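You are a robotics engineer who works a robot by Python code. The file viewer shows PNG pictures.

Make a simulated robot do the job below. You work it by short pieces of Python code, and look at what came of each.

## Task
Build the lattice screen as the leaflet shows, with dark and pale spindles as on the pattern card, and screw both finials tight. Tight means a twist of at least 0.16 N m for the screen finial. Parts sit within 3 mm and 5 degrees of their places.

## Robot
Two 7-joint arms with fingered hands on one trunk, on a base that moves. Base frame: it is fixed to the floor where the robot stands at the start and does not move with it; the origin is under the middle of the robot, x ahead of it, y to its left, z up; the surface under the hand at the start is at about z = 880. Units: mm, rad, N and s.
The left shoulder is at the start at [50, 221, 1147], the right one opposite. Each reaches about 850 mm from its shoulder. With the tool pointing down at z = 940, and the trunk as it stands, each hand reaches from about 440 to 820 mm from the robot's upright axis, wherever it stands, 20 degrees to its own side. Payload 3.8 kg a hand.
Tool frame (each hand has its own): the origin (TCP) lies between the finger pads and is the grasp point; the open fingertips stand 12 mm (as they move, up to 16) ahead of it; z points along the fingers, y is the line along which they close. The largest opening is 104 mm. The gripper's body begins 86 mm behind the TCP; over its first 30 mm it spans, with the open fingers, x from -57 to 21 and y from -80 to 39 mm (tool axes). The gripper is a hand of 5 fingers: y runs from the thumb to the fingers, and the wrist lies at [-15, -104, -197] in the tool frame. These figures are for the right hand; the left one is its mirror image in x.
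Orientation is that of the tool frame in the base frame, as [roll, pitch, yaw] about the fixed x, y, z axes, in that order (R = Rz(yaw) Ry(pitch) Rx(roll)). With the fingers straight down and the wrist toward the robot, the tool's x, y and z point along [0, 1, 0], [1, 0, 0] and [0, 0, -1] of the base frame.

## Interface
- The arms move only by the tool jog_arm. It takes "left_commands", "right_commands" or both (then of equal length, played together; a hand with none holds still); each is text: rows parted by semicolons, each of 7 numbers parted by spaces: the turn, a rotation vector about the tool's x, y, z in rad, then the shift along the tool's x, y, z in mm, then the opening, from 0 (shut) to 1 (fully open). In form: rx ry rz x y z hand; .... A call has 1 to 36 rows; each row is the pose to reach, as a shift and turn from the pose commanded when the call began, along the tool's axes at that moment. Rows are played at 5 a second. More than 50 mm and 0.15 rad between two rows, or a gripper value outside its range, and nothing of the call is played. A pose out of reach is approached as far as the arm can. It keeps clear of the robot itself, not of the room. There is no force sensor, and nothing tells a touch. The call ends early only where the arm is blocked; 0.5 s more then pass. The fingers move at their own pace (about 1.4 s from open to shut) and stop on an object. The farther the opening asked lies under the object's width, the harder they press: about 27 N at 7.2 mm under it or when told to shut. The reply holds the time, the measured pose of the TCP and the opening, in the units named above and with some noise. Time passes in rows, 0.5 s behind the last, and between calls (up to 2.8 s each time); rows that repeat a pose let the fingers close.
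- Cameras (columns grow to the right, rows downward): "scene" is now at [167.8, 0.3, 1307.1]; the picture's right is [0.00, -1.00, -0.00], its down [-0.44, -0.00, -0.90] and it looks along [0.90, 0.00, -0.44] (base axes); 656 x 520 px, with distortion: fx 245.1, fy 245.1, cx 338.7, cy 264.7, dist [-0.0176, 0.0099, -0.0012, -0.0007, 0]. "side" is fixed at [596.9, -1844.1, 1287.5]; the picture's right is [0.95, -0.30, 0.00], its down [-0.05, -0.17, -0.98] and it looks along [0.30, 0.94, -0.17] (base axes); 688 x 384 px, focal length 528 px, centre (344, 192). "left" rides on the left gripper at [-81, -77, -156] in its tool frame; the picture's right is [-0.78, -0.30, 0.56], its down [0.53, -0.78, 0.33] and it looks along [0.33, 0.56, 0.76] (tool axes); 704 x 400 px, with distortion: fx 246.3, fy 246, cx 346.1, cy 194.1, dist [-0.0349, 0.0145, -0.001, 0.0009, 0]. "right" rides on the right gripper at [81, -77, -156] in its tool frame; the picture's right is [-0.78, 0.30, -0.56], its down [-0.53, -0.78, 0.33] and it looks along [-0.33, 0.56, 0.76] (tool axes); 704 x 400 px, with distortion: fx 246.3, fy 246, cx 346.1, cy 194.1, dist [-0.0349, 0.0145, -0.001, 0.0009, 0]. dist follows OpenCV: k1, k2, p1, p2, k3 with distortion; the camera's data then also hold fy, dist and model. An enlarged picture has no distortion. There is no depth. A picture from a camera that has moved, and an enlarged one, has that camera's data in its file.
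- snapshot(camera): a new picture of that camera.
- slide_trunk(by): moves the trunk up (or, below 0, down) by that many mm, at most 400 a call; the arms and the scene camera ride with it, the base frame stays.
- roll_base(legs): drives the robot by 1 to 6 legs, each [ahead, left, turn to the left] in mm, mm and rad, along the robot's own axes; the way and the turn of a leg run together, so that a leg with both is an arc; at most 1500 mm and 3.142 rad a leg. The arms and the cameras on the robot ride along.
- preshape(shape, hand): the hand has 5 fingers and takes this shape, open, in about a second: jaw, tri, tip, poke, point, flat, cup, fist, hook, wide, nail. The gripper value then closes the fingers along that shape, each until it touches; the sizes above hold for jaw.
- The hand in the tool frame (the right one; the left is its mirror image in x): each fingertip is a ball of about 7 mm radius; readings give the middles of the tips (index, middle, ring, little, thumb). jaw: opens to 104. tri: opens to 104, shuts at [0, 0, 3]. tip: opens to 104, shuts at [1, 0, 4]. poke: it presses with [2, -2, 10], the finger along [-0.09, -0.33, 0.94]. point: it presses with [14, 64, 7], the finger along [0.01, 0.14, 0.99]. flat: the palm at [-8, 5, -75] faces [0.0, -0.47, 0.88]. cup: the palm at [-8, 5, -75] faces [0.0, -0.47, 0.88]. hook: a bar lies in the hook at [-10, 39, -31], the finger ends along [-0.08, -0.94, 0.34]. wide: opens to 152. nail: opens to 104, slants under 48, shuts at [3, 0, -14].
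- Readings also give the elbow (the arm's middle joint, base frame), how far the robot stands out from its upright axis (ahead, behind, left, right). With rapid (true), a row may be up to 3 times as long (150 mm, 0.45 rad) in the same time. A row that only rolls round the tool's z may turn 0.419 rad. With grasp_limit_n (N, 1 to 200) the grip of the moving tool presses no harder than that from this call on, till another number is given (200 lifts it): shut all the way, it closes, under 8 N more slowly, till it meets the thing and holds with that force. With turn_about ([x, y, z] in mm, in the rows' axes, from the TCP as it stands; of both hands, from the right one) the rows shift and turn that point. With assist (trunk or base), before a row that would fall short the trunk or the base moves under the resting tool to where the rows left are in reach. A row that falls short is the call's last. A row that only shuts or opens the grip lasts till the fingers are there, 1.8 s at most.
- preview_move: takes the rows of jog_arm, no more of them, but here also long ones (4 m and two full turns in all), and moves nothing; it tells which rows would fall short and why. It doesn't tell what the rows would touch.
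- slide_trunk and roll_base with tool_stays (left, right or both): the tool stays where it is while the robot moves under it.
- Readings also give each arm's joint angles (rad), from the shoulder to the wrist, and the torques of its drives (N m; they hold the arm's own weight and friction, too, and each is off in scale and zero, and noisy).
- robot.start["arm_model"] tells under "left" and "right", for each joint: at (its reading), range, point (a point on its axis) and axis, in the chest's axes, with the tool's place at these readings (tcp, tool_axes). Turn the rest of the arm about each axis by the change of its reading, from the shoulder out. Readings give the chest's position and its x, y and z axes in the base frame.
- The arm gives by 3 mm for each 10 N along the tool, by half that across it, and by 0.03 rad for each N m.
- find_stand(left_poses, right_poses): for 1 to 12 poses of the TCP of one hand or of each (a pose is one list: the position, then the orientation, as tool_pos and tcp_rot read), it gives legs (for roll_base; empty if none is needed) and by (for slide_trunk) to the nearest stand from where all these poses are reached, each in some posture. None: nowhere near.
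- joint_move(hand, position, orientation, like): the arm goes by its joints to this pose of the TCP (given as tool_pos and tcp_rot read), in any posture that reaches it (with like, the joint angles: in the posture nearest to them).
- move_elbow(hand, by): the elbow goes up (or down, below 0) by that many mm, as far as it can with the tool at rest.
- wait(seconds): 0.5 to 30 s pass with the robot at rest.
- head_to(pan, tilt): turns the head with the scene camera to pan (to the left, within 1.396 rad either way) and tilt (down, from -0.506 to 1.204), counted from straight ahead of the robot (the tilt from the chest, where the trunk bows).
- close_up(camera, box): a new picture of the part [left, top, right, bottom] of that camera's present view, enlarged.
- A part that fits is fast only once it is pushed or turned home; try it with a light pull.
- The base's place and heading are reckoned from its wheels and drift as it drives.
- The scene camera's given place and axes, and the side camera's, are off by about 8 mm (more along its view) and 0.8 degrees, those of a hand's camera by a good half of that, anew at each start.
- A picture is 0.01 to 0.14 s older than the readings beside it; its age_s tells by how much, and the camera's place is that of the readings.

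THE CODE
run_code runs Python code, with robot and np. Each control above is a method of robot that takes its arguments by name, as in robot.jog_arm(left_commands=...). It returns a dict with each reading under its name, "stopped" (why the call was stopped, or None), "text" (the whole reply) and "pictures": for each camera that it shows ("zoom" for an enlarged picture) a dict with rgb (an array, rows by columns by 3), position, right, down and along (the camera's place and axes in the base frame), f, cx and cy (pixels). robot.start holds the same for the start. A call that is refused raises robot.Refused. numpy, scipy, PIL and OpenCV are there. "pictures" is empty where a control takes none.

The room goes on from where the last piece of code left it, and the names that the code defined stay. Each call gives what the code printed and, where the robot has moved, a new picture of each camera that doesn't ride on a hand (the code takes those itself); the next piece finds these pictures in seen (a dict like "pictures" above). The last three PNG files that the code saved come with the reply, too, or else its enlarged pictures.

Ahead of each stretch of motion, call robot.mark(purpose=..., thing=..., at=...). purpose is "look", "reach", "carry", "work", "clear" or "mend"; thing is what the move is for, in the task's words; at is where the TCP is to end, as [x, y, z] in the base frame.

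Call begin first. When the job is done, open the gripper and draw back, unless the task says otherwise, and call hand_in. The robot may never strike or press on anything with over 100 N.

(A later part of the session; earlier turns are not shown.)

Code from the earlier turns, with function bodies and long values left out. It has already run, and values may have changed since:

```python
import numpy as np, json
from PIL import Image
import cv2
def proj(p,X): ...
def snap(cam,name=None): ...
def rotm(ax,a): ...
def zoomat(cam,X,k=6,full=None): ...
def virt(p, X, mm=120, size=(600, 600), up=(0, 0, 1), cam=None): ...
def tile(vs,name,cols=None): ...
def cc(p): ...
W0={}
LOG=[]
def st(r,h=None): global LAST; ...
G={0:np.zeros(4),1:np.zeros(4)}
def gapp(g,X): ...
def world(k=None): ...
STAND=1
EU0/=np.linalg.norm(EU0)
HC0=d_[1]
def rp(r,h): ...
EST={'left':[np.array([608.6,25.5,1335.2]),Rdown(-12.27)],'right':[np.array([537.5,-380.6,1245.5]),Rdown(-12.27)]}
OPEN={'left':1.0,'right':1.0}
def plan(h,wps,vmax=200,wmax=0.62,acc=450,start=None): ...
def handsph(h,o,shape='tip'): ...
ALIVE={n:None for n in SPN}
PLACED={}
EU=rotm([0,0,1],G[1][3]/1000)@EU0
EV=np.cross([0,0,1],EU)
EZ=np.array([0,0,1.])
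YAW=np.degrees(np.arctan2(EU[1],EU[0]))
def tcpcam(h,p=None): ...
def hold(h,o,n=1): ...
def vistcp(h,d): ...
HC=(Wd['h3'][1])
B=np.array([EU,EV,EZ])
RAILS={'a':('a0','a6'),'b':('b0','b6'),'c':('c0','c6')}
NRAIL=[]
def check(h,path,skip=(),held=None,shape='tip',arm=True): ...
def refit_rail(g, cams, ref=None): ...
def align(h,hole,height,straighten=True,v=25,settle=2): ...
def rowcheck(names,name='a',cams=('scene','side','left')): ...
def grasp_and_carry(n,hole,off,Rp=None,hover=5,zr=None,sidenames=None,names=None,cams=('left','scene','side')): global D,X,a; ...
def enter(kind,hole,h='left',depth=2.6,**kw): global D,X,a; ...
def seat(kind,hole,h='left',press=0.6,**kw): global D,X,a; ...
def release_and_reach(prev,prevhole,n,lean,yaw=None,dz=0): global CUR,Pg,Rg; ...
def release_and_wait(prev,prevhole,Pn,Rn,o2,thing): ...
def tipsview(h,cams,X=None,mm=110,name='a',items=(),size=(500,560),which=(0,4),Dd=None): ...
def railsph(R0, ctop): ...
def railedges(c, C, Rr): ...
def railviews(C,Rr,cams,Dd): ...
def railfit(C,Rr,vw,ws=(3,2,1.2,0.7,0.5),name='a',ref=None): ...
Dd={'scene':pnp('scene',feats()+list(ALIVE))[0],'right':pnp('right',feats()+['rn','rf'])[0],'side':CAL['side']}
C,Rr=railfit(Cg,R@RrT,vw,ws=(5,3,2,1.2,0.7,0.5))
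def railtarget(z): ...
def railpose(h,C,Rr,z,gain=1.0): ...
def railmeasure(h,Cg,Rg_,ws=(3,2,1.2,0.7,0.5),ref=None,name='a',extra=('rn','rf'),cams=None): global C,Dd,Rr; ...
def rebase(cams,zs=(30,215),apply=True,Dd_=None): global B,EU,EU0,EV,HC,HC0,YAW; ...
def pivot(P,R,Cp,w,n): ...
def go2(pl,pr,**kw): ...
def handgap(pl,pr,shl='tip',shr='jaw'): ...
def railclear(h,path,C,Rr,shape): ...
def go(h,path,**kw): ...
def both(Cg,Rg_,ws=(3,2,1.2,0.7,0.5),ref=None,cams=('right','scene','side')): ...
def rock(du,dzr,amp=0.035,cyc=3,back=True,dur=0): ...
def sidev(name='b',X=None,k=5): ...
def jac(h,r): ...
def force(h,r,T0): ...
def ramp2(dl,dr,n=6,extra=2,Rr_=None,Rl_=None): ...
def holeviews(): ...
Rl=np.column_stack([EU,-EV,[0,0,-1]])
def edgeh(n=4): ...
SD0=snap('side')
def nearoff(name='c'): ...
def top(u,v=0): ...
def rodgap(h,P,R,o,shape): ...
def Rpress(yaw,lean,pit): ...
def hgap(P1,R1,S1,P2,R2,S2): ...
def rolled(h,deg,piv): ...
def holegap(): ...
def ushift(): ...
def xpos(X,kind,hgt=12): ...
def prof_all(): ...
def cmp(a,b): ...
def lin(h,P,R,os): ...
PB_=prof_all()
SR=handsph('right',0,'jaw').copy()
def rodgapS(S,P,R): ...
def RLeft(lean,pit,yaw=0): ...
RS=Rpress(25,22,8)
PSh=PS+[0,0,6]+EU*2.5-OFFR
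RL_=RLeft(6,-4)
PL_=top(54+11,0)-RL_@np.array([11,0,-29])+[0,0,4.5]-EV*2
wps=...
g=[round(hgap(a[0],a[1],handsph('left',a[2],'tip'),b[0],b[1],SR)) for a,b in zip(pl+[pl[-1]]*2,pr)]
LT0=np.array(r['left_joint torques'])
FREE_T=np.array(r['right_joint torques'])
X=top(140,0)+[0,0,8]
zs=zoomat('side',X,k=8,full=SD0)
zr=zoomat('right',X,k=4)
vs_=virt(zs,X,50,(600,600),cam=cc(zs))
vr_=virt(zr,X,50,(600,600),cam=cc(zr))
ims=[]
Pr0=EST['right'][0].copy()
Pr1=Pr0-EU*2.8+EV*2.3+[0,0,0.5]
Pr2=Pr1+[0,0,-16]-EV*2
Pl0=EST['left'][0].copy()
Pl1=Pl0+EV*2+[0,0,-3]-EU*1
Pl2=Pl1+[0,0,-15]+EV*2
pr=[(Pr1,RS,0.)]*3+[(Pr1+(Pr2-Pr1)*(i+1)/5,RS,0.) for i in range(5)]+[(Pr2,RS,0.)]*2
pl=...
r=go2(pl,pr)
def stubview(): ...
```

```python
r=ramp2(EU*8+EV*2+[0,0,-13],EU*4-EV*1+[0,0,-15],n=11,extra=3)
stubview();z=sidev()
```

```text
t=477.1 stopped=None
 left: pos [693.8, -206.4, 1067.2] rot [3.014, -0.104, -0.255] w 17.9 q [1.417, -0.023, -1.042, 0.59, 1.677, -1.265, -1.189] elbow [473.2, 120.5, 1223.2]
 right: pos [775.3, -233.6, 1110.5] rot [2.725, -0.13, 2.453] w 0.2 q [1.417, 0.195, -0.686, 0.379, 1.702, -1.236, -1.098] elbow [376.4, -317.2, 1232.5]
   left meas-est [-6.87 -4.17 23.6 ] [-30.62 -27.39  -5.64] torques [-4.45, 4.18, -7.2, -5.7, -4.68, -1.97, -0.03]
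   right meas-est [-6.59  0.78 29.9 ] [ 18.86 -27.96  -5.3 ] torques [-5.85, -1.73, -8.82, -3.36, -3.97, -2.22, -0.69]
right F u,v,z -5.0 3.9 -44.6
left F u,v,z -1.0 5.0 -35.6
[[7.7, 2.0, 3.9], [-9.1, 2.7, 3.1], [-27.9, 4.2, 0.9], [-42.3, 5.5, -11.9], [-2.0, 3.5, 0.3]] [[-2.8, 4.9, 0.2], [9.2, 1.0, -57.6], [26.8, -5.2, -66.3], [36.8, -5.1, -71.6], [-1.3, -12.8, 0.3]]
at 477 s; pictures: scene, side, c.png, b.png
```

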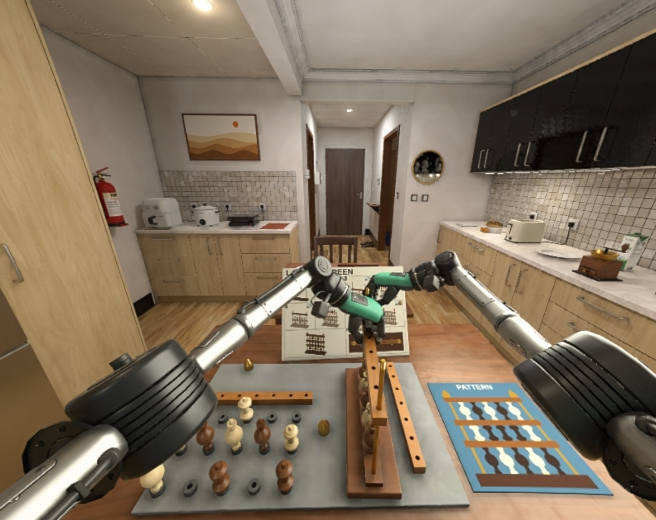

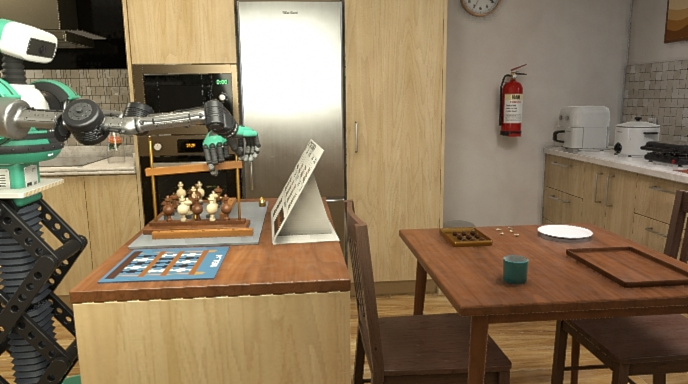

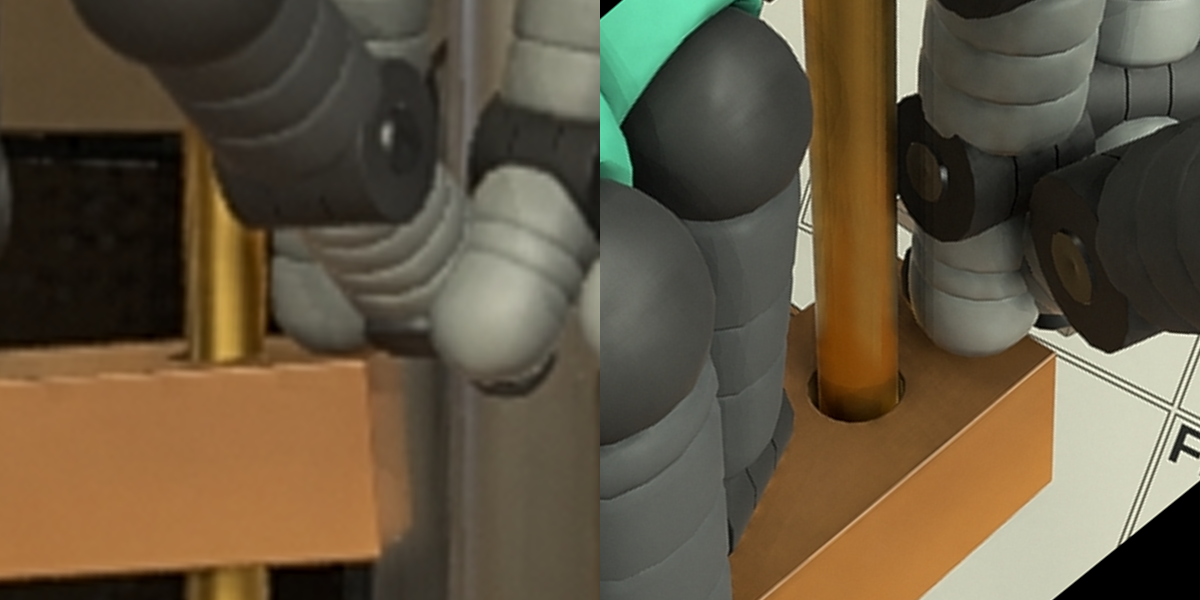

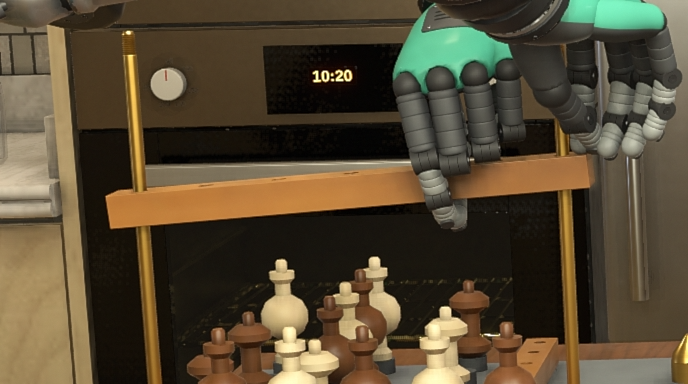

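```python
r=ramp2(EU*9+EV*4+[0,0,-6.5],EU*2+EV*2+[0,0,-3],n=7,extra=3)
edgeh(1);z=sidev()
```

```text
t=478.7 stopped=stopped in row 6 (left hand): the arm was blocked; the commanded pose is now the measured one
 left: pos [700.8, -209.9, 1067.8] rot [3.008, -0.125, -0.275] w 17.8 q [1.485, -0.003, -1.236, 0.585, 1.885, -1.208, -1.229] elbow [477.5, 122.2, 1234.8]
 right: pos [785.1, -232.4, 1110.8] rot [2.719, -0.129, 2.452] w 0.2 q [1.45, 0.183, -0.717, 0.332, 1.74, -1.232, -1.121] elbow [381.2, -313.4, 1234.6]
   left meas-est [-9.58 -9.31 30.7 ] [-42.11 -45.81 -26.45] torques [16.65, 3.0, 2.8, -0.95, -1.49, 2.77, -0.13]
   right meas-est [ 0.78  0.54 33.2 ] [ 22.8  -32.53  -7.09] torques [19.16, -0.83, 1.51, 4.62, -0.19, 0.37, -0.41]
right F u,v,z 1.5 1.7 -9.6
left F u,v,z 12.1 0.4 -3.8
[[7.4, 0.6, 3.8], [-9.9, 2.5, 3.3], [-27.9, 4.2, 0.9], [-42.3, 5.5, -11.9], [0.5, 6.5, -0.8]] [[-4.1, 2.1, -1.4], [8.8, 0.8, -58.8], [26.8, -5.2, -66.3], [36.8, -5.1, -71.6], [-4.7, -13.2, 1.3]]
edge heights [0.68 0.1 ] sd [0. 0.] tilt change -0.583
at 479 s; pictures: scene, side, b.png
```

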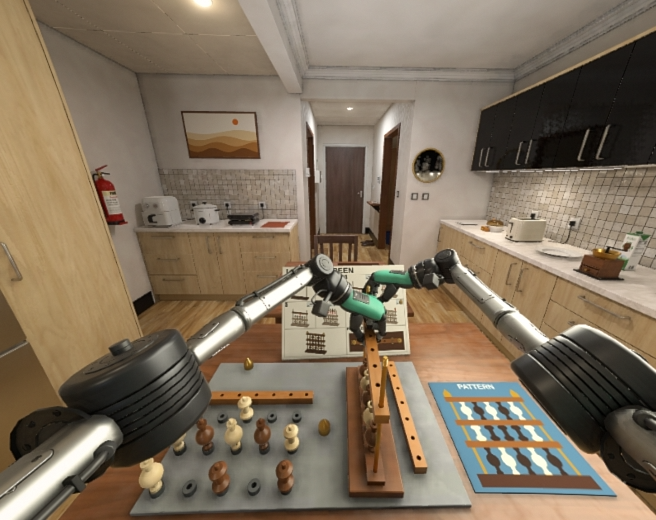

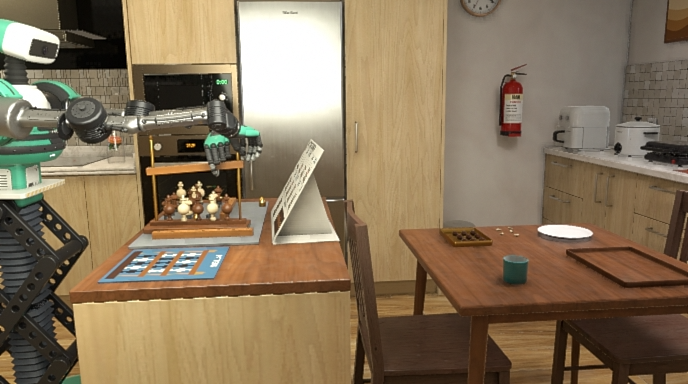

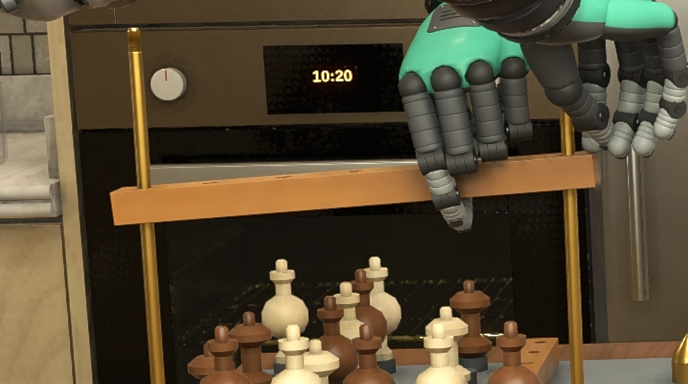

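```python
r=ramp2(-EU*6+EV*1+[0,0,0.5],-EU*5+[0,0,7],n=4,extra=3)
edgeh(1);PC_=prof_all();cmp(PB_,PC_);z=sidev(X=HC+[0,0,120],k=3.5)
```

```text
t=481.5 stopped=None
 left: pos [697.7, -210.8, 1066.5] rot [3.01, -0.12, -0.27] w 17.7 q [1.473, 0.028, -1.237, 0.646, 1.878, -1.197, -1.197] elbow [476.6, 128.6, 1230.4]
 right: pos [780.0, -231.8, 1111.8] rot [2.725, -0.131, 2.454] w 0.2 q [1.398, 0.23, -0.724, 0.471, 1.724, -1.218, -1.044] elbow [374.6, -328.6, 1219.1]
   left meas-est [ 2.46 -3.36 -1.8 ] [3.26 4.28 5.24] torques [14.84, 2.41, 2.52, -0.65, -1.07, 0.76, 0.06]
   right meas-est [-0.26 -0.64 -6.  ] [-3.32  5.32  2.78] torques [24.53, -0.04, 4.66, 6.11, 0.66, 0.32, -0.29]
right F u,v,z -0.0 -0.3 -0.9
left F u,v,z 4.2 3.2 -4.0
[[7.4, 0.6, 3.8], [-9.9, 2.5, 3.3], [-27.9, 4.2, 0.9], [-42.3, 5.5, -11.9], [0.5, 6.5, -0.8]] [[-4.4, 3.1, -1.2], [8.8, 0.8, -58.8], [26.8, -5.2, -66.3], [36.8, -5.1, -71.6], [-3.6, -13.7, 1.0]]
edge heights [-0.38 -0.18] sd [0. 0.] tilt change 0.193
{'near top': 1.17, 'near mid': 1.09, 'near low': 1.065, 'far top': 0.1, 'far mid': 1.495, 'far low': 1.495, 'plate': 1.315, 'railend': 1.07}
at 482 s; pictures: scene, side, b.png
```

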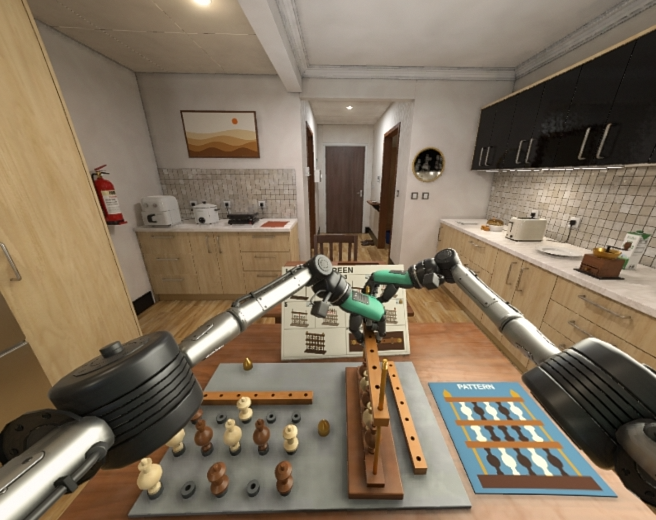

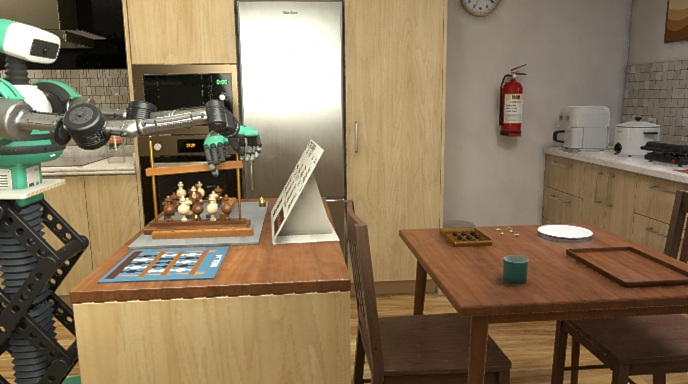

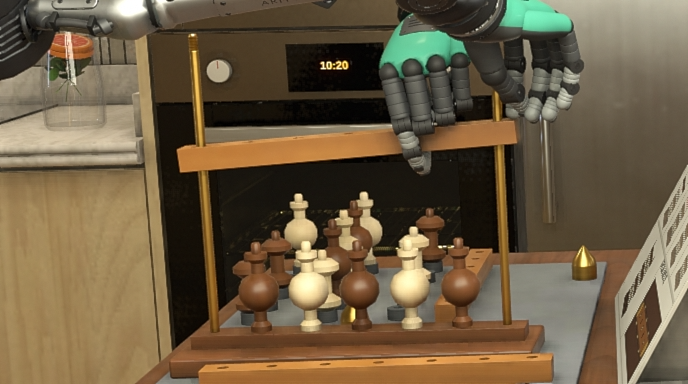

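```python
Xf=top(128,0)+EU*1.3;vs=[]
for cam in ('right','left','side'):
    z=zoomat(cam,Xf,k=8 if cam!='side' else 12,full=SD0 if cam=='side' else None);cam_=cc(z);vs.append(virt(z,Xf,22,(440,440),cam=cam_));d=Xf-np.array(cam_['position']);print(cam,d@EU,d@EV,d[2])
tile(vs,'a',cols=3)
```

```text
right 90.42807863070422 92.37439049051905 -125.52422349899621
left 158.8990761406739 -93.44948275580373 -96.75583339931973
side -246.6407108330591 1613.9991833967135 -185.3575653737505
at 482 s; pictures: a.png
```

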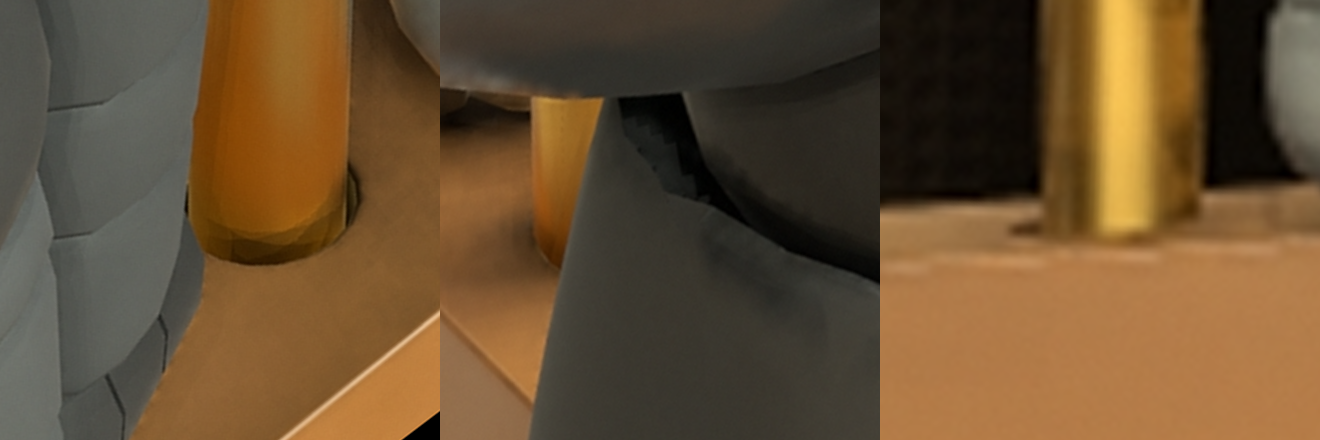

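```python
for e in LOG[55:80]:
    print(e['clock'],(e['stopped'] or '')[:30],e['right_tool_pos'],e['right_tcp_rot'],e['right_grip_width'],e['right_shape'],e['right_joint torques'][0],e['right_fingertips'][0],e['right_fingertips'][4],e['chest position'][2])
```

```text
176.9  [640.3, -185.2, 1061.6] [3.11, 0.08, 2.895] 14.4 tri 18.29 [6.2, 7.3, 1.8] [3.3, -11.8, 1.6] 1263.4
178.8  [641.7, -185.4, 1064.4] [3.108, 0.071, 2.885] 37.2 tri 15.64 [8.8, 25.2, 4.2] [0.4, -26.6, 3.3] 1263.6
180.7  [631.2, -183.9, 1115.2] [3.131, 0.078, 2.887] 37.4 tri 20.04 [8.8, 25.2, 4.2] [0.4, -26.6, 3.3] 1263.2
181.6  [631.3, -183.9, 1115.0] [3.131, 0.078, 2.887] 95.9 jaw 20.62 [6.1, 57.9, 2.0] [-0.1, -58.9, 2.0] 1263.2
280.9  [631.2, -186.0, 1093.0] [3.121, 0.08, 2.887] 47.2 jaw 19.9 [5.9, 30.2, 4.1] [0.6, -29.7, 2.9] 1263.3
282.6  [631.1, -185.8, 1093.1] [3.121, 0.08, 2.887] 21.1 jaw 19.99 [6.3, 18.2, 4.4] [0.2, -17.2, 3.8] 1263.3
284.0  [630.7, -185.6, 1092.6] [3.121, 0.039, 2.887] 17.7 jaw 25.45 [6.2, 17.0, 3.9] [1.8, -16.0, 2.2] 1264.1
285.7  [630.4, -183.9, 1104.4] [3.118, 0.003, 2.89] 7.0 jaw 18.58 [6.1, 10.2, 5.1] [-0.3, -9.5, 1.3] 1263.0
289.3  [694.7, -201.1, 1093.8] [3.137, 0.032, 2.892] 43.9 jaw 23.09 [5.2, 29.5, 3.9] [0.3, -30.0, 2.6] 1264.7
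291.1  [694.6, -200.8, 1093.9] [3.137, 0.032, 2.892] 43.9 jaw 22.74 [5.2, 29.5, 3.9] [0.3, -30.0, 2.6] 1263.4
294.0  [692.8, -200.1, 1092.7] [3.135, 0.03, 2.896] 15.9 jaw 12.74 [5.0, 15.0, 4.0] [0.5, -18.3, 2.2] 1264.5
295.9  [692.9, -200.1, 1092.7] [3.134, 0.03, 2.897] 15.9 jaw 12.56 [5.0, 15.0, 4.0] [0.5, -18.3, 2.2] 1262.7
298.0  [692.6, -198.1, 1091.3] [-3.128, 0.039, 2.893] 13.4 jaw 8.68 [3.6, 11.9, 4.2] [-1.0, -16.7, 1.8] 1265.1
302.1  [693.1, -198.0, 1091.1] [-3.128, 0.039, 2.893] 12.5 jaw 6.24 [3.6, 11.9, 4.2] [-1.0, -16.7, 1.8] 1265.1
304.2  [694.1, -200.2, 1092.0] [-3.124, 0.034, 2.9] 12.6 jaw 18.7 [3.6, 11.9, 4.2] [-1.0, -16.7, 1.8] 1262.8
305.5  [691.3, -198.6, 1092.0] [-3.123, 0.036, 2.9] 12.6 jaw 20.72 [1.8, 12.0, 4.0] [-1.0, -16.7, 1.8] 1264.0
309.6  [695.9, -199.9, 1111.6] [-3.141, -0.002, 2.89] 0.0 jaw 23.52 [6.8, 3.5, 3.3] [0.3, -2.5, 0.0] 1263.9
311.2  [693.2, -197.4, 1106.6] [3.128, 0.012, 2.893] 0.0 jaw 3.9 [4.3, -0.8, 2.8] [-1.4, 2.1, 0.0] 1263.1
312.9  [693.9, -194.5, 1106.1] [3.124, -0.007, 2.891] 0.0 jaw -7.13 [4.8, -1.0, 2.2] [-1.4, 2.1, 0.0] 1263.7
314.3 stopped in row 5 (right hand): [698.2, -198.4, 1107.9] [3.117, -0.008, 2.895] 0.0 jaw 18.83 [5.9, 1.2, 2.6] [-1.7, 1.0, -0.4] 1263.4
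316.8 stopped in row 10 (right hand) [698.6, -202.0, 1111.1] [3.126, -0.004, 2.903] 1.2 jaw 17.59 [6.0, 8.4, 4.6] [0.3, -8.9, 4.0] 1263.3
318.4  [696.5, -203.6, 1108.4] [3.112, -0.014, 2.891] 0.2 jaw -9.05 [5.7, 1.8, 4.6] [-1.4, -1.6, 1.6] 1263.8
326.4  [696.3, -203.6, 1108.4] [3.111, -0.017, 2.894] 0.2 jaw -8.58 [5.7, 1.8, 4.6] [-1.4, -1.6, 1.6] 1263.7
328.1  [697.9, -203.4, 1108.2] [3.11, -0.022, 2.896] 0.2 jaw -7.43 [6.2, 0.6, 2.5] [-2.1, -1.4, 0.8] 1264.5
329.3 stopped in row 4 (right hand): [703.9, -203.3, 1109.4] [3.116, -0.033, 2.894] 0.2 jaw 16.64 [5.6, 2.2, 4.2] [-3.0, 0.3, 1.0] 1262.9
at 482 s; pictures: none, as the robot has not moved
```

```python
for e in LOG[44:56]:
    print(e['clock'],(e['stopped'] or '')[:130],e['right_tool_pos'],e['right_tcp_rot'],e['right_grip_width'],e['right_shape'],e['right_joint torques'][0],e['right_fingertips'])
```

```text
159.7  [604.9, -323.7, 909.1] [3.135, 0.01, 2.913] 34.2 tri 14.85 [[7.8, 24.1, 4.1], [-8.8, 23.5, 2.7], [-25.2, -6.7, -54.4], [-36.1, -7.7, -61.8], [-0.1, -26.6, 3.3]]
164.8  [633.8, -184.3, 1221.2] [3.141, 0.002, 2.886] 19.3 tri 21.79 [[8.9, 15.4, 4.2], [-9.2, 16.6, 4.2], [-25.2, -3.5, -65.9], [-36.5, -5.9, -70.1], [0.2, -16.6, 3.0]]
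165.7  [639.5, -187.3, 1204.3] [3.115, 0.006, 2.877] 19.6 tri 22.43 [[8.9, 15.4, 4.2], [-9.2, 16.2, 2.9], [-25.2, -3.5, -65.9], [-36.5, -5.9, -70.1], [0.5, -17.8, 3.0]]
166.2  [639.5, -187.2, 1204.3] [3.116, 0.006, 2.877] 19.6 tri 21.9 [[8.9, 15.4, 4.2], [-9.2, 16.2, 2.9], [-25.2, -3.5, -65.9], [-36.5, -5.9, -70.1], [0.5, -17.8, 3.0]]
167.3  [634.7, -186.9, 1205.0] [3.121, -0.002, 2.907] 19.7 tri 21.79 [[8.9, 15.4, 4.2], [-9.2, 16.2, 2.9], [-25.2, -3.5, -65.9], [-36.5, -5.9, -70.1], [-0.9, -18.3, 2.9]]
168.6  [635.7, -186.7, 1200.9] [3.118, 0.001, 2.904] 19.8 tri 18.38 [[8.9, 15.4, 4.2], [-9.2, 16.2, 2.9], [-25.2, -3.5, -65.9], [-36.5, -5.9, -70.1], [-0.9, -18.3, 2.9]]
169.5  [635.7, -186.3, 1206.7] [3.123, 0.011, 2.882] 19.8 tri 21.42 [[8.9, 15.4, 4.2], [-9.2, 16.2, 2.9], [-25.2, -3.5, -65.9], [-36.5, -5.9, -70.1], [-0.9, -18.3, 2.9]]
170.1  [636.0, -186.3, 1206.6] [3.121, 0.011, 2.882] 19.8 tri 21.84 [[8.9, 15.4, 4.2], [-9.2, 16.2, 2.9], [-25.2, -3.5, -65.9], [-36.5, -5.9, -70.1], [-0.9, -18.3, 2.9]]
171.6  [637.8, -186.4, 1197.6] [3.121, 0.011, 2.882] 18.2 tri 21.63 [[8.9, 15.4, 4.2], [-9.2, 16.2, 2.9], [-25.2, -3.5, -65.9], [-36.5, -5.9, -70.1], [-0.9, -18.3, 2.9]]
174.4  [635.4, -185.9, 1105.9] [3.14, 0.001, 2.882] 17.6 tri 21.61 [[8.9, 15.4, 4.2], [-9.2, 16.2, 2.9], [-25.2, -3.5, -65.9], [-36.5, -5.9, -70.1], [-0.9, -18.3, 2.9]]
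176.4 stopped in row 8 (right hand): the arm was blocked; the commanded pose is now the measured one [640.3, -185.5, 1061.6] [3.109, 0.085, 2.895] 14.1 tri 19.08 [[6.5, 7.0, 1.7], [-9.0, 7.9, -0.1], [-25.2, -3.5, -65.9], [-36.5, -5.9, -70.1], [3.3, -11.8, 1.6]]
176.9  [640.3, -185.2, 1061.6] [3.11, 0.08, 2.895] 14.4 tri 18.29 [[6.2, 7.3, 1.8], [-9.0, 7.9, -0.1], [-25.2, -3.5, -65.9], [-36.5, -5.9, -70.1], [3.3, -11.8, 1.6]]
at 482 s; pictures: none, as the robot has not moved
```

```python
print(PLACED,ALIVE,RAILS,NRAIL)
for h in('left','right'): EST[h][0]=np.array(LAST[h+'_tool_pos'])
HCn=HC+EU*2.5-EV*1.2
def at(u,v,z): return HCn+EU*u+EV*v+[0,0,z]
RPl=Rpress(25,24,0);PPl=at(-114,-27,-12+6.5)-RPl@np.array([6,3,3.5])
print([((PPl+RPl@np.array(t_)-HCn)@np.c_[EU,EV,EZ]).round(1) for t_ in LAST['right_fingertips']])
wps=[dict(P=top(150,-55)+[0,0,25],R=RS,r=25,v=120),dict(P=at(20,-105,170),R=RPl,r=60,v=200),dict(P=at(-105,-70,60),R=RPl,r=30,v=200),dict(P=PPl-EV*4+[0,0,10],R=RPl,v=90)]
pr=plan('right',wps);check('right',pr,shape='jaw');print([rodgapS(SR,p,R)[0] for p,R,o in pr[:8]])
o0=OPEN['left'];OPEN['left']=0.38
pl=plan('left',[dict(P=EST['left'][0]+[0,0,50]-EU*12,R=RL_,o=0.38,v=110,r=20),dict(P=top(-80)+[0,0,26],R=Rl,o=0.5,v=150)]);OPEN['left']=o0
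pl=hold('left',0.38,2)+pl;handgap(pl,pr);print(len(pl),len(pr))
```

```text
{'C4': array([ 722.17, -208.56,  921.46]), 'C2': array([ 679.42, -197.62,  921.46]), 'A4': array([ 636.71, -186.73,  921.46]), 'C5': array([ 594.09, -175.86,  921.45]), 'A2': array([ 551.41, -164.95,  921.46])} {'A1': None, 'A3': None, 'A5': None, 'B1': None, 'B2': None, 'B3': None, 'B4': None, 'B5': None, 'C1': None, 'C3': None} {'a': ('a0', 'a6'), 'c': ('c0', 'c6')} []
[array([-116.1,  -28.3,   -6.8]), array([-99.8, -34.2,  -5.5]), array([-83.3, -41.3,  -2.6]), array([-71.9, -51. ,   9.6]), array([-108.4,  -28. ,   -0.1])]
  clear [('A2', (5.9, 14, 23)), ('rf', (11.7, 0, 8)), ('rn', (18.9, 14, 5)), ('C5', (24.2, 14, 34))] joint margin 0.39 ikerr 0.0 rows 15
  boxes {'plate': (5.4, 14, 10), 'strip': (10.6, 14, 0), 'mat': (23.4, 14, 10)}
[9.1, 20.3, 30.6, 47.4, 69.6, 92.2, 109.5, 126.9]
  hand gap (9.3, 3, (np.int64(39), np.int64(2)))
11 15
at 482 s; pictures: none, as the robot has not moved
```

```python
PPl=at(-119,-27,-12+6.5)-RPl@np.array([6,3,3.5])
wps=[dict(P=top(150,-55)+[0,0,25],R=RS,r=25,v=120),dict(P=at(20,-110,170),R=RPl,r=60,v=200),dict(P=at(-110,-75,60),R=RPl,r=30,v=200),dict(P=PPl-EV*4+[0,0,16],R=RPl,v=90)]
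pr=plan('right',wps);pr+=[pr[-1]]*2;check('right',pr,shape='jaw');handgap(pl,pr)
robot.mark(purpose='mend',thing='wedged first rail',at=[float(x) for x in PPl])
r=go2(pl,pr);FREE_T=np.array(r['right_joint torques']);print(r['right_fingertips'],r['left_fingertips'])
for h in('left','right'): EST[h][0]=np.array(LAST[h+'_tool_pos'])
rebase(['scene','side','right'])
z=sidev(X=HC+[0,0,120],k=3.5)
```

```text
clear [('A2', (7.7, 16, 23)), ('rf', (11.7, 0, 8)), ('rn', (16.0, 16, 5)), ('C5', (28.5, 16, 33))] joint margin 0.39 ikerr 0.0 rows 17
  boxes {'plate': (11.4, 16, 10), 'strip': (13.3, 14, 0)}
  hand gap (10.9, 3, (np.int64(39), np.int64(2)))
t=485.7 stopped=None
 left: pos [561.1, -168.9, 1110.1] rot [-3.14, 0.024, -0.239] w 51.7 q [1.51, 0.37, -1.312, 1.48, 1.791, -1.229, -0.525] elbow [490.8, 228.9, 1243.5]
 right: pos [518.4, -199.2, 933.3] rot [2.734, -0.005, 2.454] w 0.2 q [0.326, 1.042, -0.672, 1.988, 1.641, -0.586, -0.785] elbow [120.0, -471.8, 1113.3]
   left meas-est [ 3.12 -0.95 -4.07] [ 7.37 22.9  12.33] torques [16.79, -0.59, 8.43, 1.47, 0.4, 0.74, -0.03]
   right meas-est [ 1.2  -3.33  1.25] [-5.55 11.03  0.11] torques [11.64, 8.55, 8.93, 6.12, 0.43, 0.69, -0.22]
[[7.4, 0.6, 3.8], [-9.9, 2.5, 3.3], [-27.9, 4.2, 0.9], [-42.3, 5.5, -11.9], [0.5, 6.5, -0.8]] [[0.5, 31.8, 3.3], [8.5, -4.3, -47.4], [24.7, -6.6, -55.6], [35.8, -7.8, -61.5], [0.2, -34.2, 3.2]]
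  pnp scene 21 noise [-0.27  0.42 -0.42  0.16  0.25 -0.03] med 0.13 bad []
  pnp right 12 noise [-0.06 -0.58 -0.07  2.47 -4.   -0.01] med 0.06 bad []
rn shift u,v [ 1.14 -0.18] [('scene', 215, -0.0), ('side', 215, -0.0)]
rf shift u,v [1.22 1.7 ] [('side', 30, -0.17), ('side', 215, 0.16), ('right', 215, 0.0)]
at 486 s; pictures: scene, side, b.png
```

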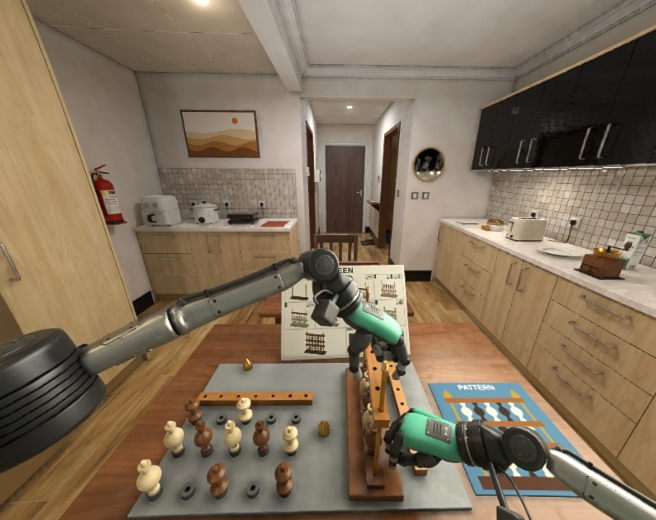

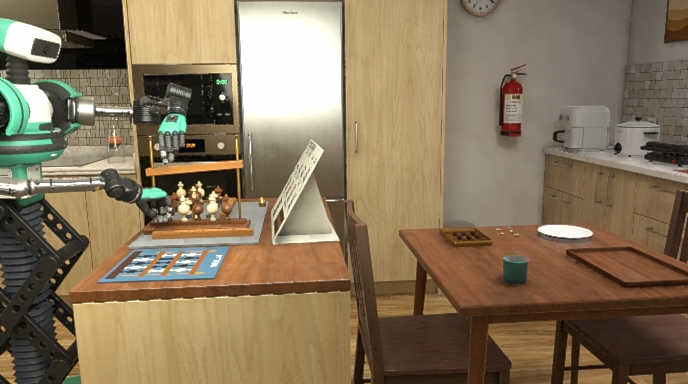

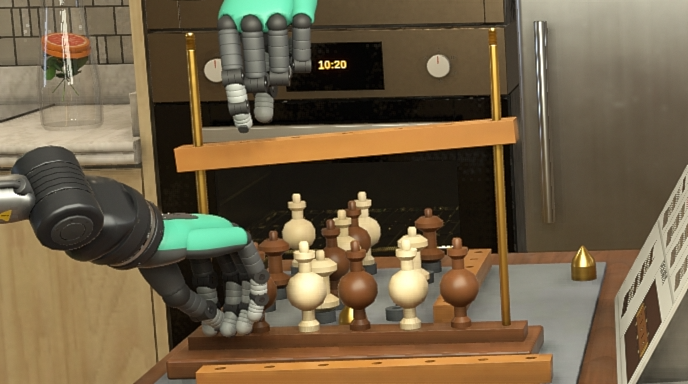

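```python
for h in('left','right'): EST[h]=list(rp(LAST,h))
rr=snap('right');Image.fromarray(rr['rgb']).save('c.png')
both(C+EU*1.2,Rr,ref=HC[2]+70,cams=('scene','side','right'))
vs=[]
for u in (-128,128):
    X=C+Rr[:,0]*u+[0,0,-20];print(proj(rr,X),(X-rr['position'])@np.c_[EU,EV,EZ])
    z=zoomat('right',X,k=8);vs.append(virt(z,X,30,(600,600),cam=cc(z)))
tile(vs,'b')
```

```text
pnp scene 21 noise [-0.27  0.42 -0.42  0.16  0.25 -0.03] med 0.12 bad []
  pnp right 12 noise [-0.06 -0.58 -0.07  2.45 -4.   -0.01] med 0.06 bad []
  rail 872 / 1109 near hole-rod [ 1.62 -2.64 75.39] far [ 0.99 -3.01 93.31] roll deg 0.2
  vis-est [-0.16  0.7  -1.78] top centre in tool [ -84.03  140.4  -116.77] rail x in tool [-90.12  42.18   9.97]
   left tips in rail [array([-77.25, -30.02,  19.31]), array([-77.91,  35.98,  19.4 ])]
   right tips in rail [array([-129.34,  -33.63, -156.77]), array([ -96.3 ,  -46.8 , -155.18]), array([ -84.05,  -56.47, -143.81]), array([-121.09,  -33.34, -150.82])]
[452.06  51.59] [114.   123.93  21.22]
[556.47 167.06] [369.38 123.76  39.14]
at 486 s; pictures: c.png, a.png, b.png
```

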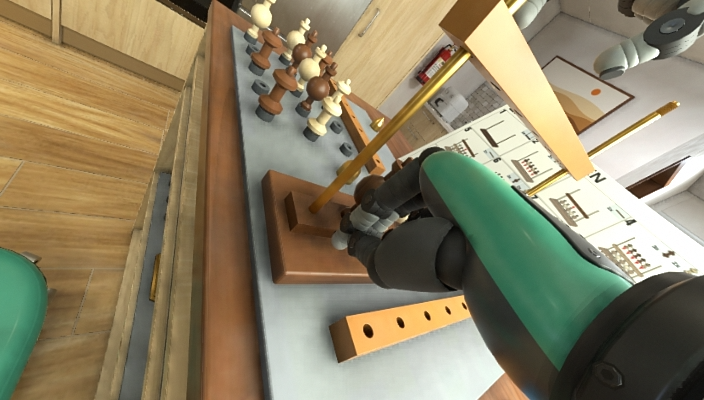

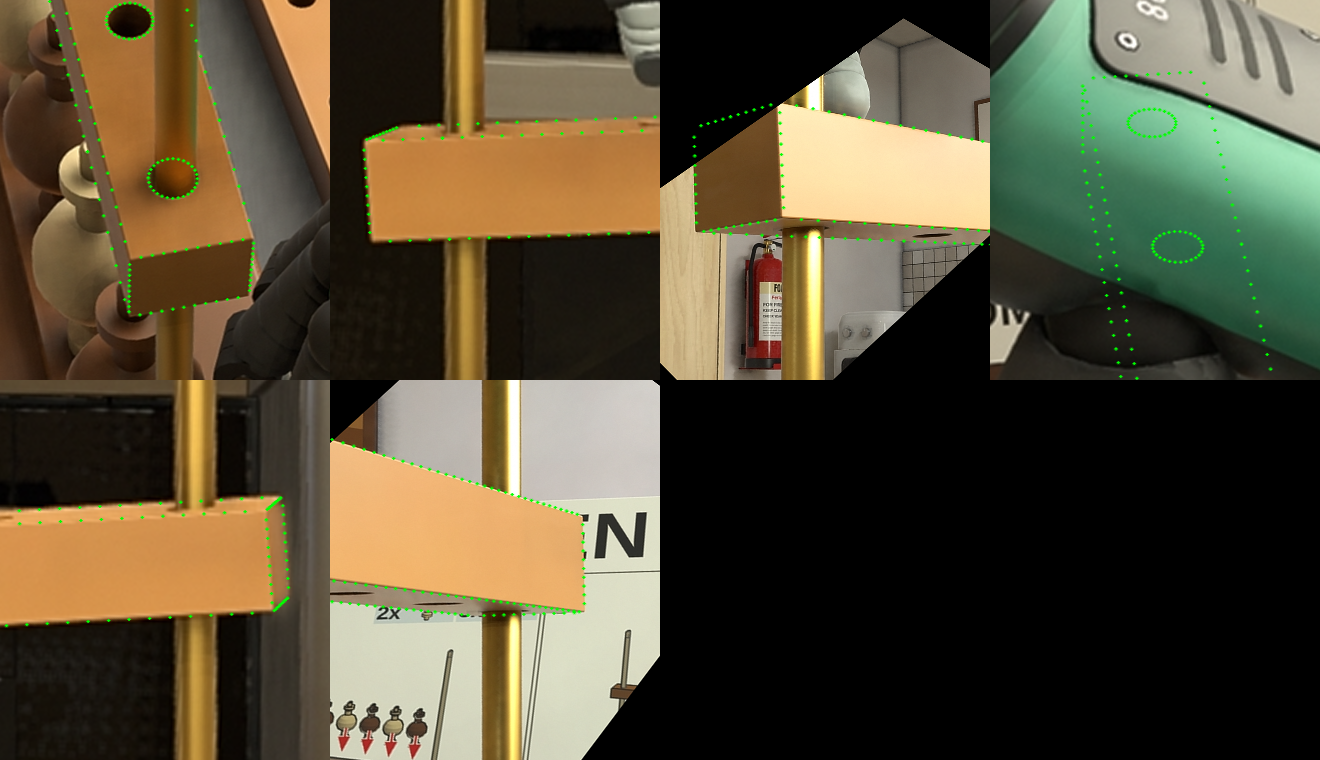

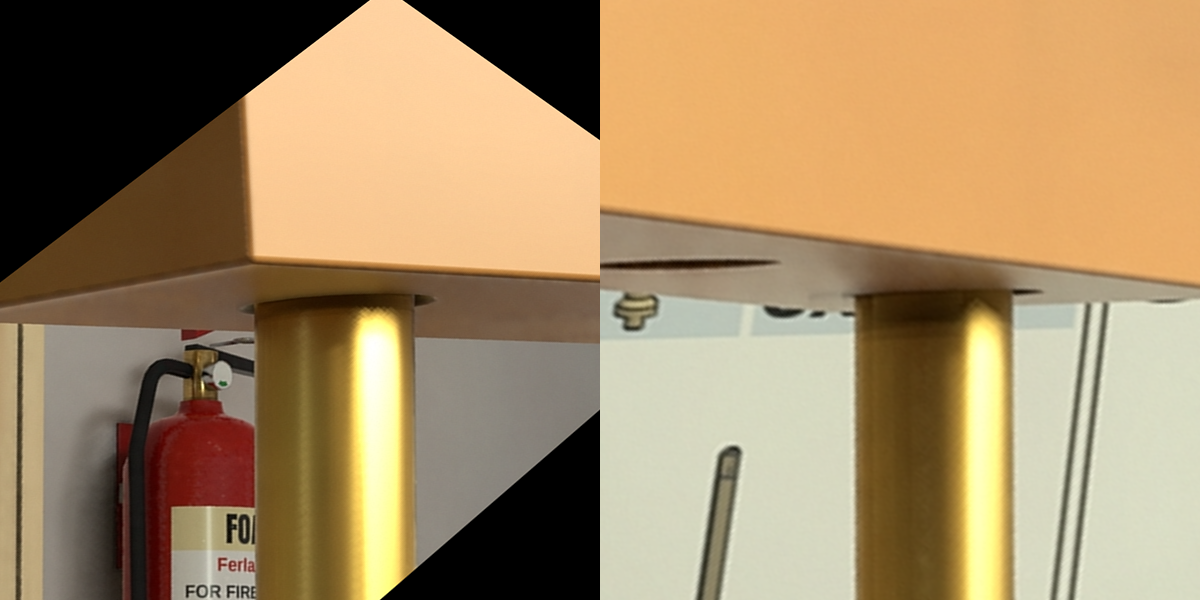

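```python
def setbase(Xn,Xf):
    # set base frame from rod positions (world, xy)
    global HC,HC0,EU,EV,EU0,B,YAW
    Wd=world();Rg=rotm([0,0,1],G[STAND][3]/1000);out=[Rg.T@np.r_[(X-Wd[n][1])[:2],0] for n,X in(('rn',Xn),('rf',Xf))]
    m=(out[0]+out[1])/2;dy=(out[1]-out[0])@np.cross(EZ,EU0)/256;Q=rotm(EZ,dy);c=HC0.copy()
    for n in W0:
        if n in('rn','rf') or n[0] in 'hpq': W0[n]=(W0[n][0],Q@(W0[n][1]-c)+c+m)
    for n in PLACED: PLACED[n]=Q@(PLACED[n]-c)+c+m
    HC0=HC0+m;EU0=Q@EU0;EU=Rg@EU0;EV=np.cross([0,0,1],EU);B=np.array([EU,EV,EZ]);YAW=np.degrees(np.arctan2(EU[1],EU[0]));HC=gapp(G[STAND],HC0);print('HC',HC,'YAW',YAW)
setbase(C-Rr[:,0]*128+EU*0.38-EV*0.82,C+Rr[:,0]*128+EU*1.02+EV*0.78)
Cb=C.copy();Rl=np.column_stack([EU,-EV,[0,0,-1]])
Pv,Rv=vistcp('left',Dd['left']) if 'left' in Dd else tcpcam('left');offL=Pv-EST['left'][0];print('offL',offL)
r=robot.preshape(shape='jaw',hand='left');st(r,'left');OPEN['left']=1.0
PLg=top(-95.5,0)+[0,0,-32.5]-offL
pl=plan('left',[dict(P=top(-94,0)+[0,0,14]-offL,R=Rl,o=0.45,v=40,r=8),dict(P=PLg,R=Rl,o=0.40,v=70)]);pl=hold('left',0.7,1)+[(p,R,min(o,0.6)) for p,R,o in pl];pl+=[pl[-1]]*2
Pr_=EST['right'][0]+EV*5+[0,0,-13]
pr=plan('right',[dict(P=Pr_,v=25)]);handgap(pl,pr,'jaw','jaw');check('left',pl,shape='jaw')
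r=go2(pl,pr);LT0=np.array(r['left_joint torques']);FREE_T=np.array(r['right_joint torques'])
def nearview():
    X=top(-110)+[0,0,-70];vs=[]
    for cam,k,mm in (('side',4,240),('right',1.6,240)):
        z=zoomat(cam,X,k=k,full=SD0 if cam=='side' else None);vs.append(virt(z,X,mm,(620,700),cam=cc(z)))
    tile(vs,'c')
nearview()
P,R=tcpcam('left');print([Rr.T@(P+R@t_-C) for t_ in np.array(LAST['left_fingertips'])])
```

```text
HC [ 637.27 -189.17  919.58] YAW -13.704984104329103
offL [-0.99  0.98  0.92]
t=486.6 stopped=None
 left: pos [561.2, -168.9, 1109.9] rot [-3.139, 0.024, -0.239] w 96.3 q [1.51, 0.37, -1.312, 1.478, 1.791, -1.229, -0.527] elbow [493.6, 228.3, 1242.0]
  hand gap (26.8, 9, (np.int64(0), np.int64(55)))
  clear [('rn', (6.8, 9, 51))] joint margin 0.75 ikerr 0.0 rows 10
t=489.5 stopped=None
 left: pos [543.9, -165.2, 1053.6] rot [-3.138, 0.004, -0.241] w 41.1 q [1.435, 0.424, -1.384, 1.593, 1.71, -1.114, -0.504] elbow [484.8, 243.1, 1218.0]
 right: pos [518.5, -191.8, 922.0] rot [2.734, -0.005, 2.454] w 0.2 q [0.321, 1.018, -0.691, 1.976, 1.614, -0.572, -0.787] elbow [119.9, -467.6, 1105.5]
   left meas-est [-1.01  1.41 -0.17] [ 4.44  3.03 -1.81] torques [16.45, -0.99, 8.68, 1.69, 0.38, 0.75, 0.01]
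   right meas-est [-1.08  2.54  1.7 ] [0. 0. 0.] torques [11.32, 8.04, 8.95, 6.11, 0.41, 0.74, -0.2]
[array([-105.49,  -26.03,  -37.55]), array([-88.79, -27.18, -38.21]), array([-71.72, -27.73, -35.3 ]), array([-55.26, -29.37, -24.62]), array([-99.52,  29.89, -37.23])]
at 490 s; pictures: scene, side, c.png
```

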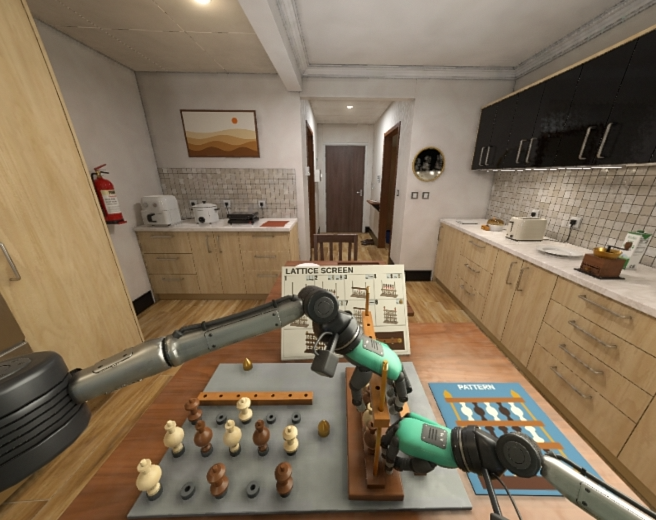

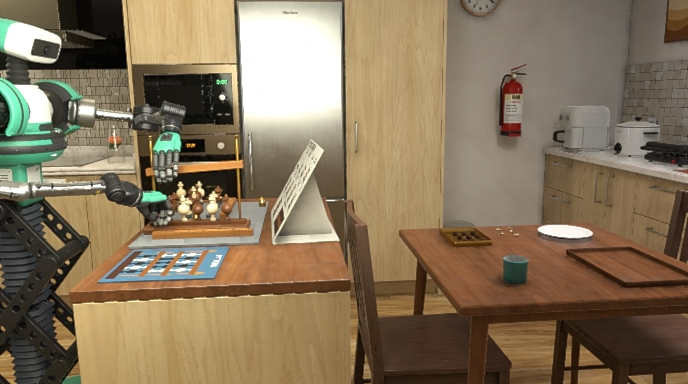

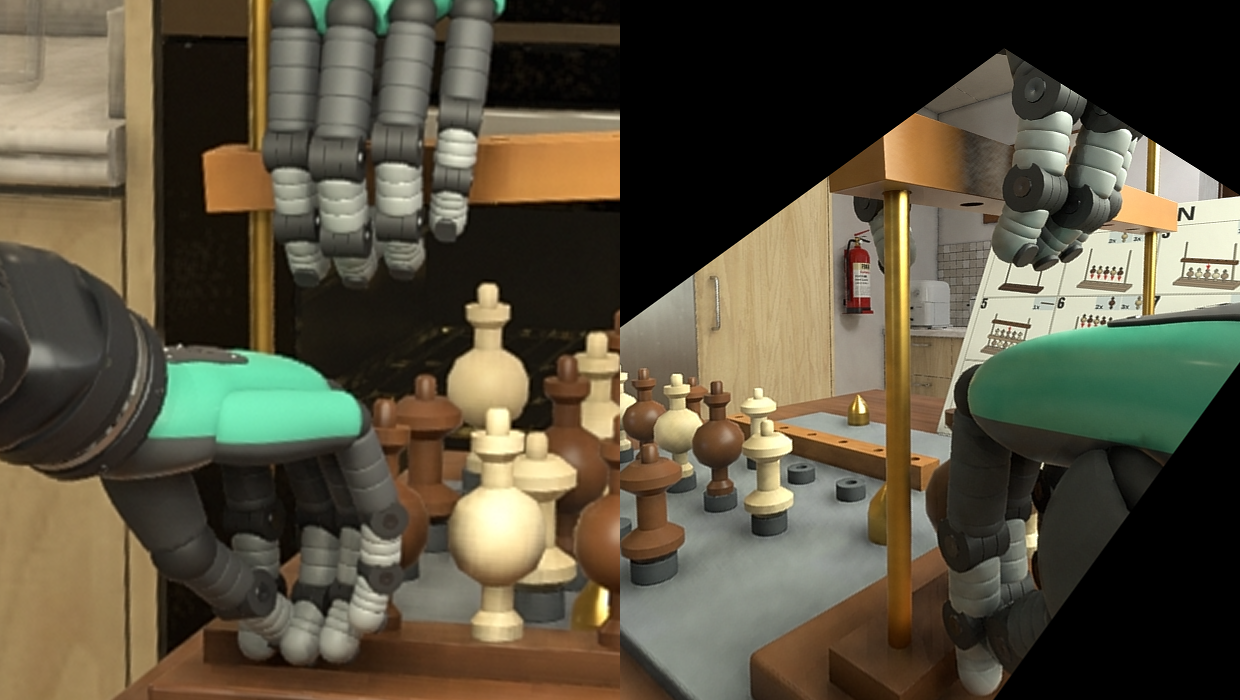

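```python
Pr0,Rr0=EST['right'];Pr1=Pr0-EV*3.5+[0,0,-1];Pr2=Pr1+[0,0,-16]-EV*1.5
Pl0=EST['left'][0];Pl1=Pl0+[0,0,4]-EV*1.2;Pl2=Pl1+[0,0,9]
pr=[(Pr1,Rr0,0.)]+[(Pr1+(Pr2-Pr1)*(i+1)/5,Rr0,0.) for i in range(5)]
pl=[(Pl1,Rl,o) for o in (0.32,0.24,0.16,0.08,0,0,0)]+[(Pl1+(Pl2-Pl1)*(i+1)/4,Rl,0.) for i in range(4)]+[(Pl2,Rl,0.)]*2
r=go2(pl,pr);force('right',r,FREE_T);force('left',r,LT0);print(r['right_fingertips'],r['left_fingertips'])
nearview();z=sidev(X=HC+[0,0,120],k=3.5)
```

```text
t=492.2 stopped=None
 left: pos [542.6, -164.4, 1057.7] rot [-3.13, 0.006, -0.246] w 4.7 q [1.44, 0.417, -1.379, 1.587, 1.716, -1.129, -0.506] elbow [487.2, 242.7, 1218.7]
 right: pos [517.1, -195.5, 915.7] rot [2.715, 0.0, 2.454] w 0.2 q [0.291, 1.012, -0.672, 1.955, 1.669, -0.562, -0.866] elbow [116.6, -467.6, 1102.9]
   left meas-est [-2.03  3.38 -9.07] [12.69  3.04 -6.84] torques [28.53, -2.04, 20.92, 3.15, 2.14, 3.33, 0.42]
   right meas-est [-1.3  3.7 12.4] [ 11.51 -15.92  -0.05] torques [1.36, 12.33, 0.09, -4.68, -1.73, -1.04, -0.55]
right F u,v,z 5.8 -1.3 -30.5
left F u,v,z 0.6 0.3 28.4
[[7.4, 0.6, 3.8], [-10.3, 4.3, 3.0], [-27.9, 4.2, 0.9], [-42.3, 5.5, -11.9], [-1.0, 5.9, -2.4]] [[-4.4, 8.0, 3.4], [11.8, 1.5, 0.3], [28.1, 4.3, -0.7], [42.5, 14.9, -12.6], [0.0, -11.7, 1.3]]
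at 492 s; pictures: scene, side, c.png, b.png
```

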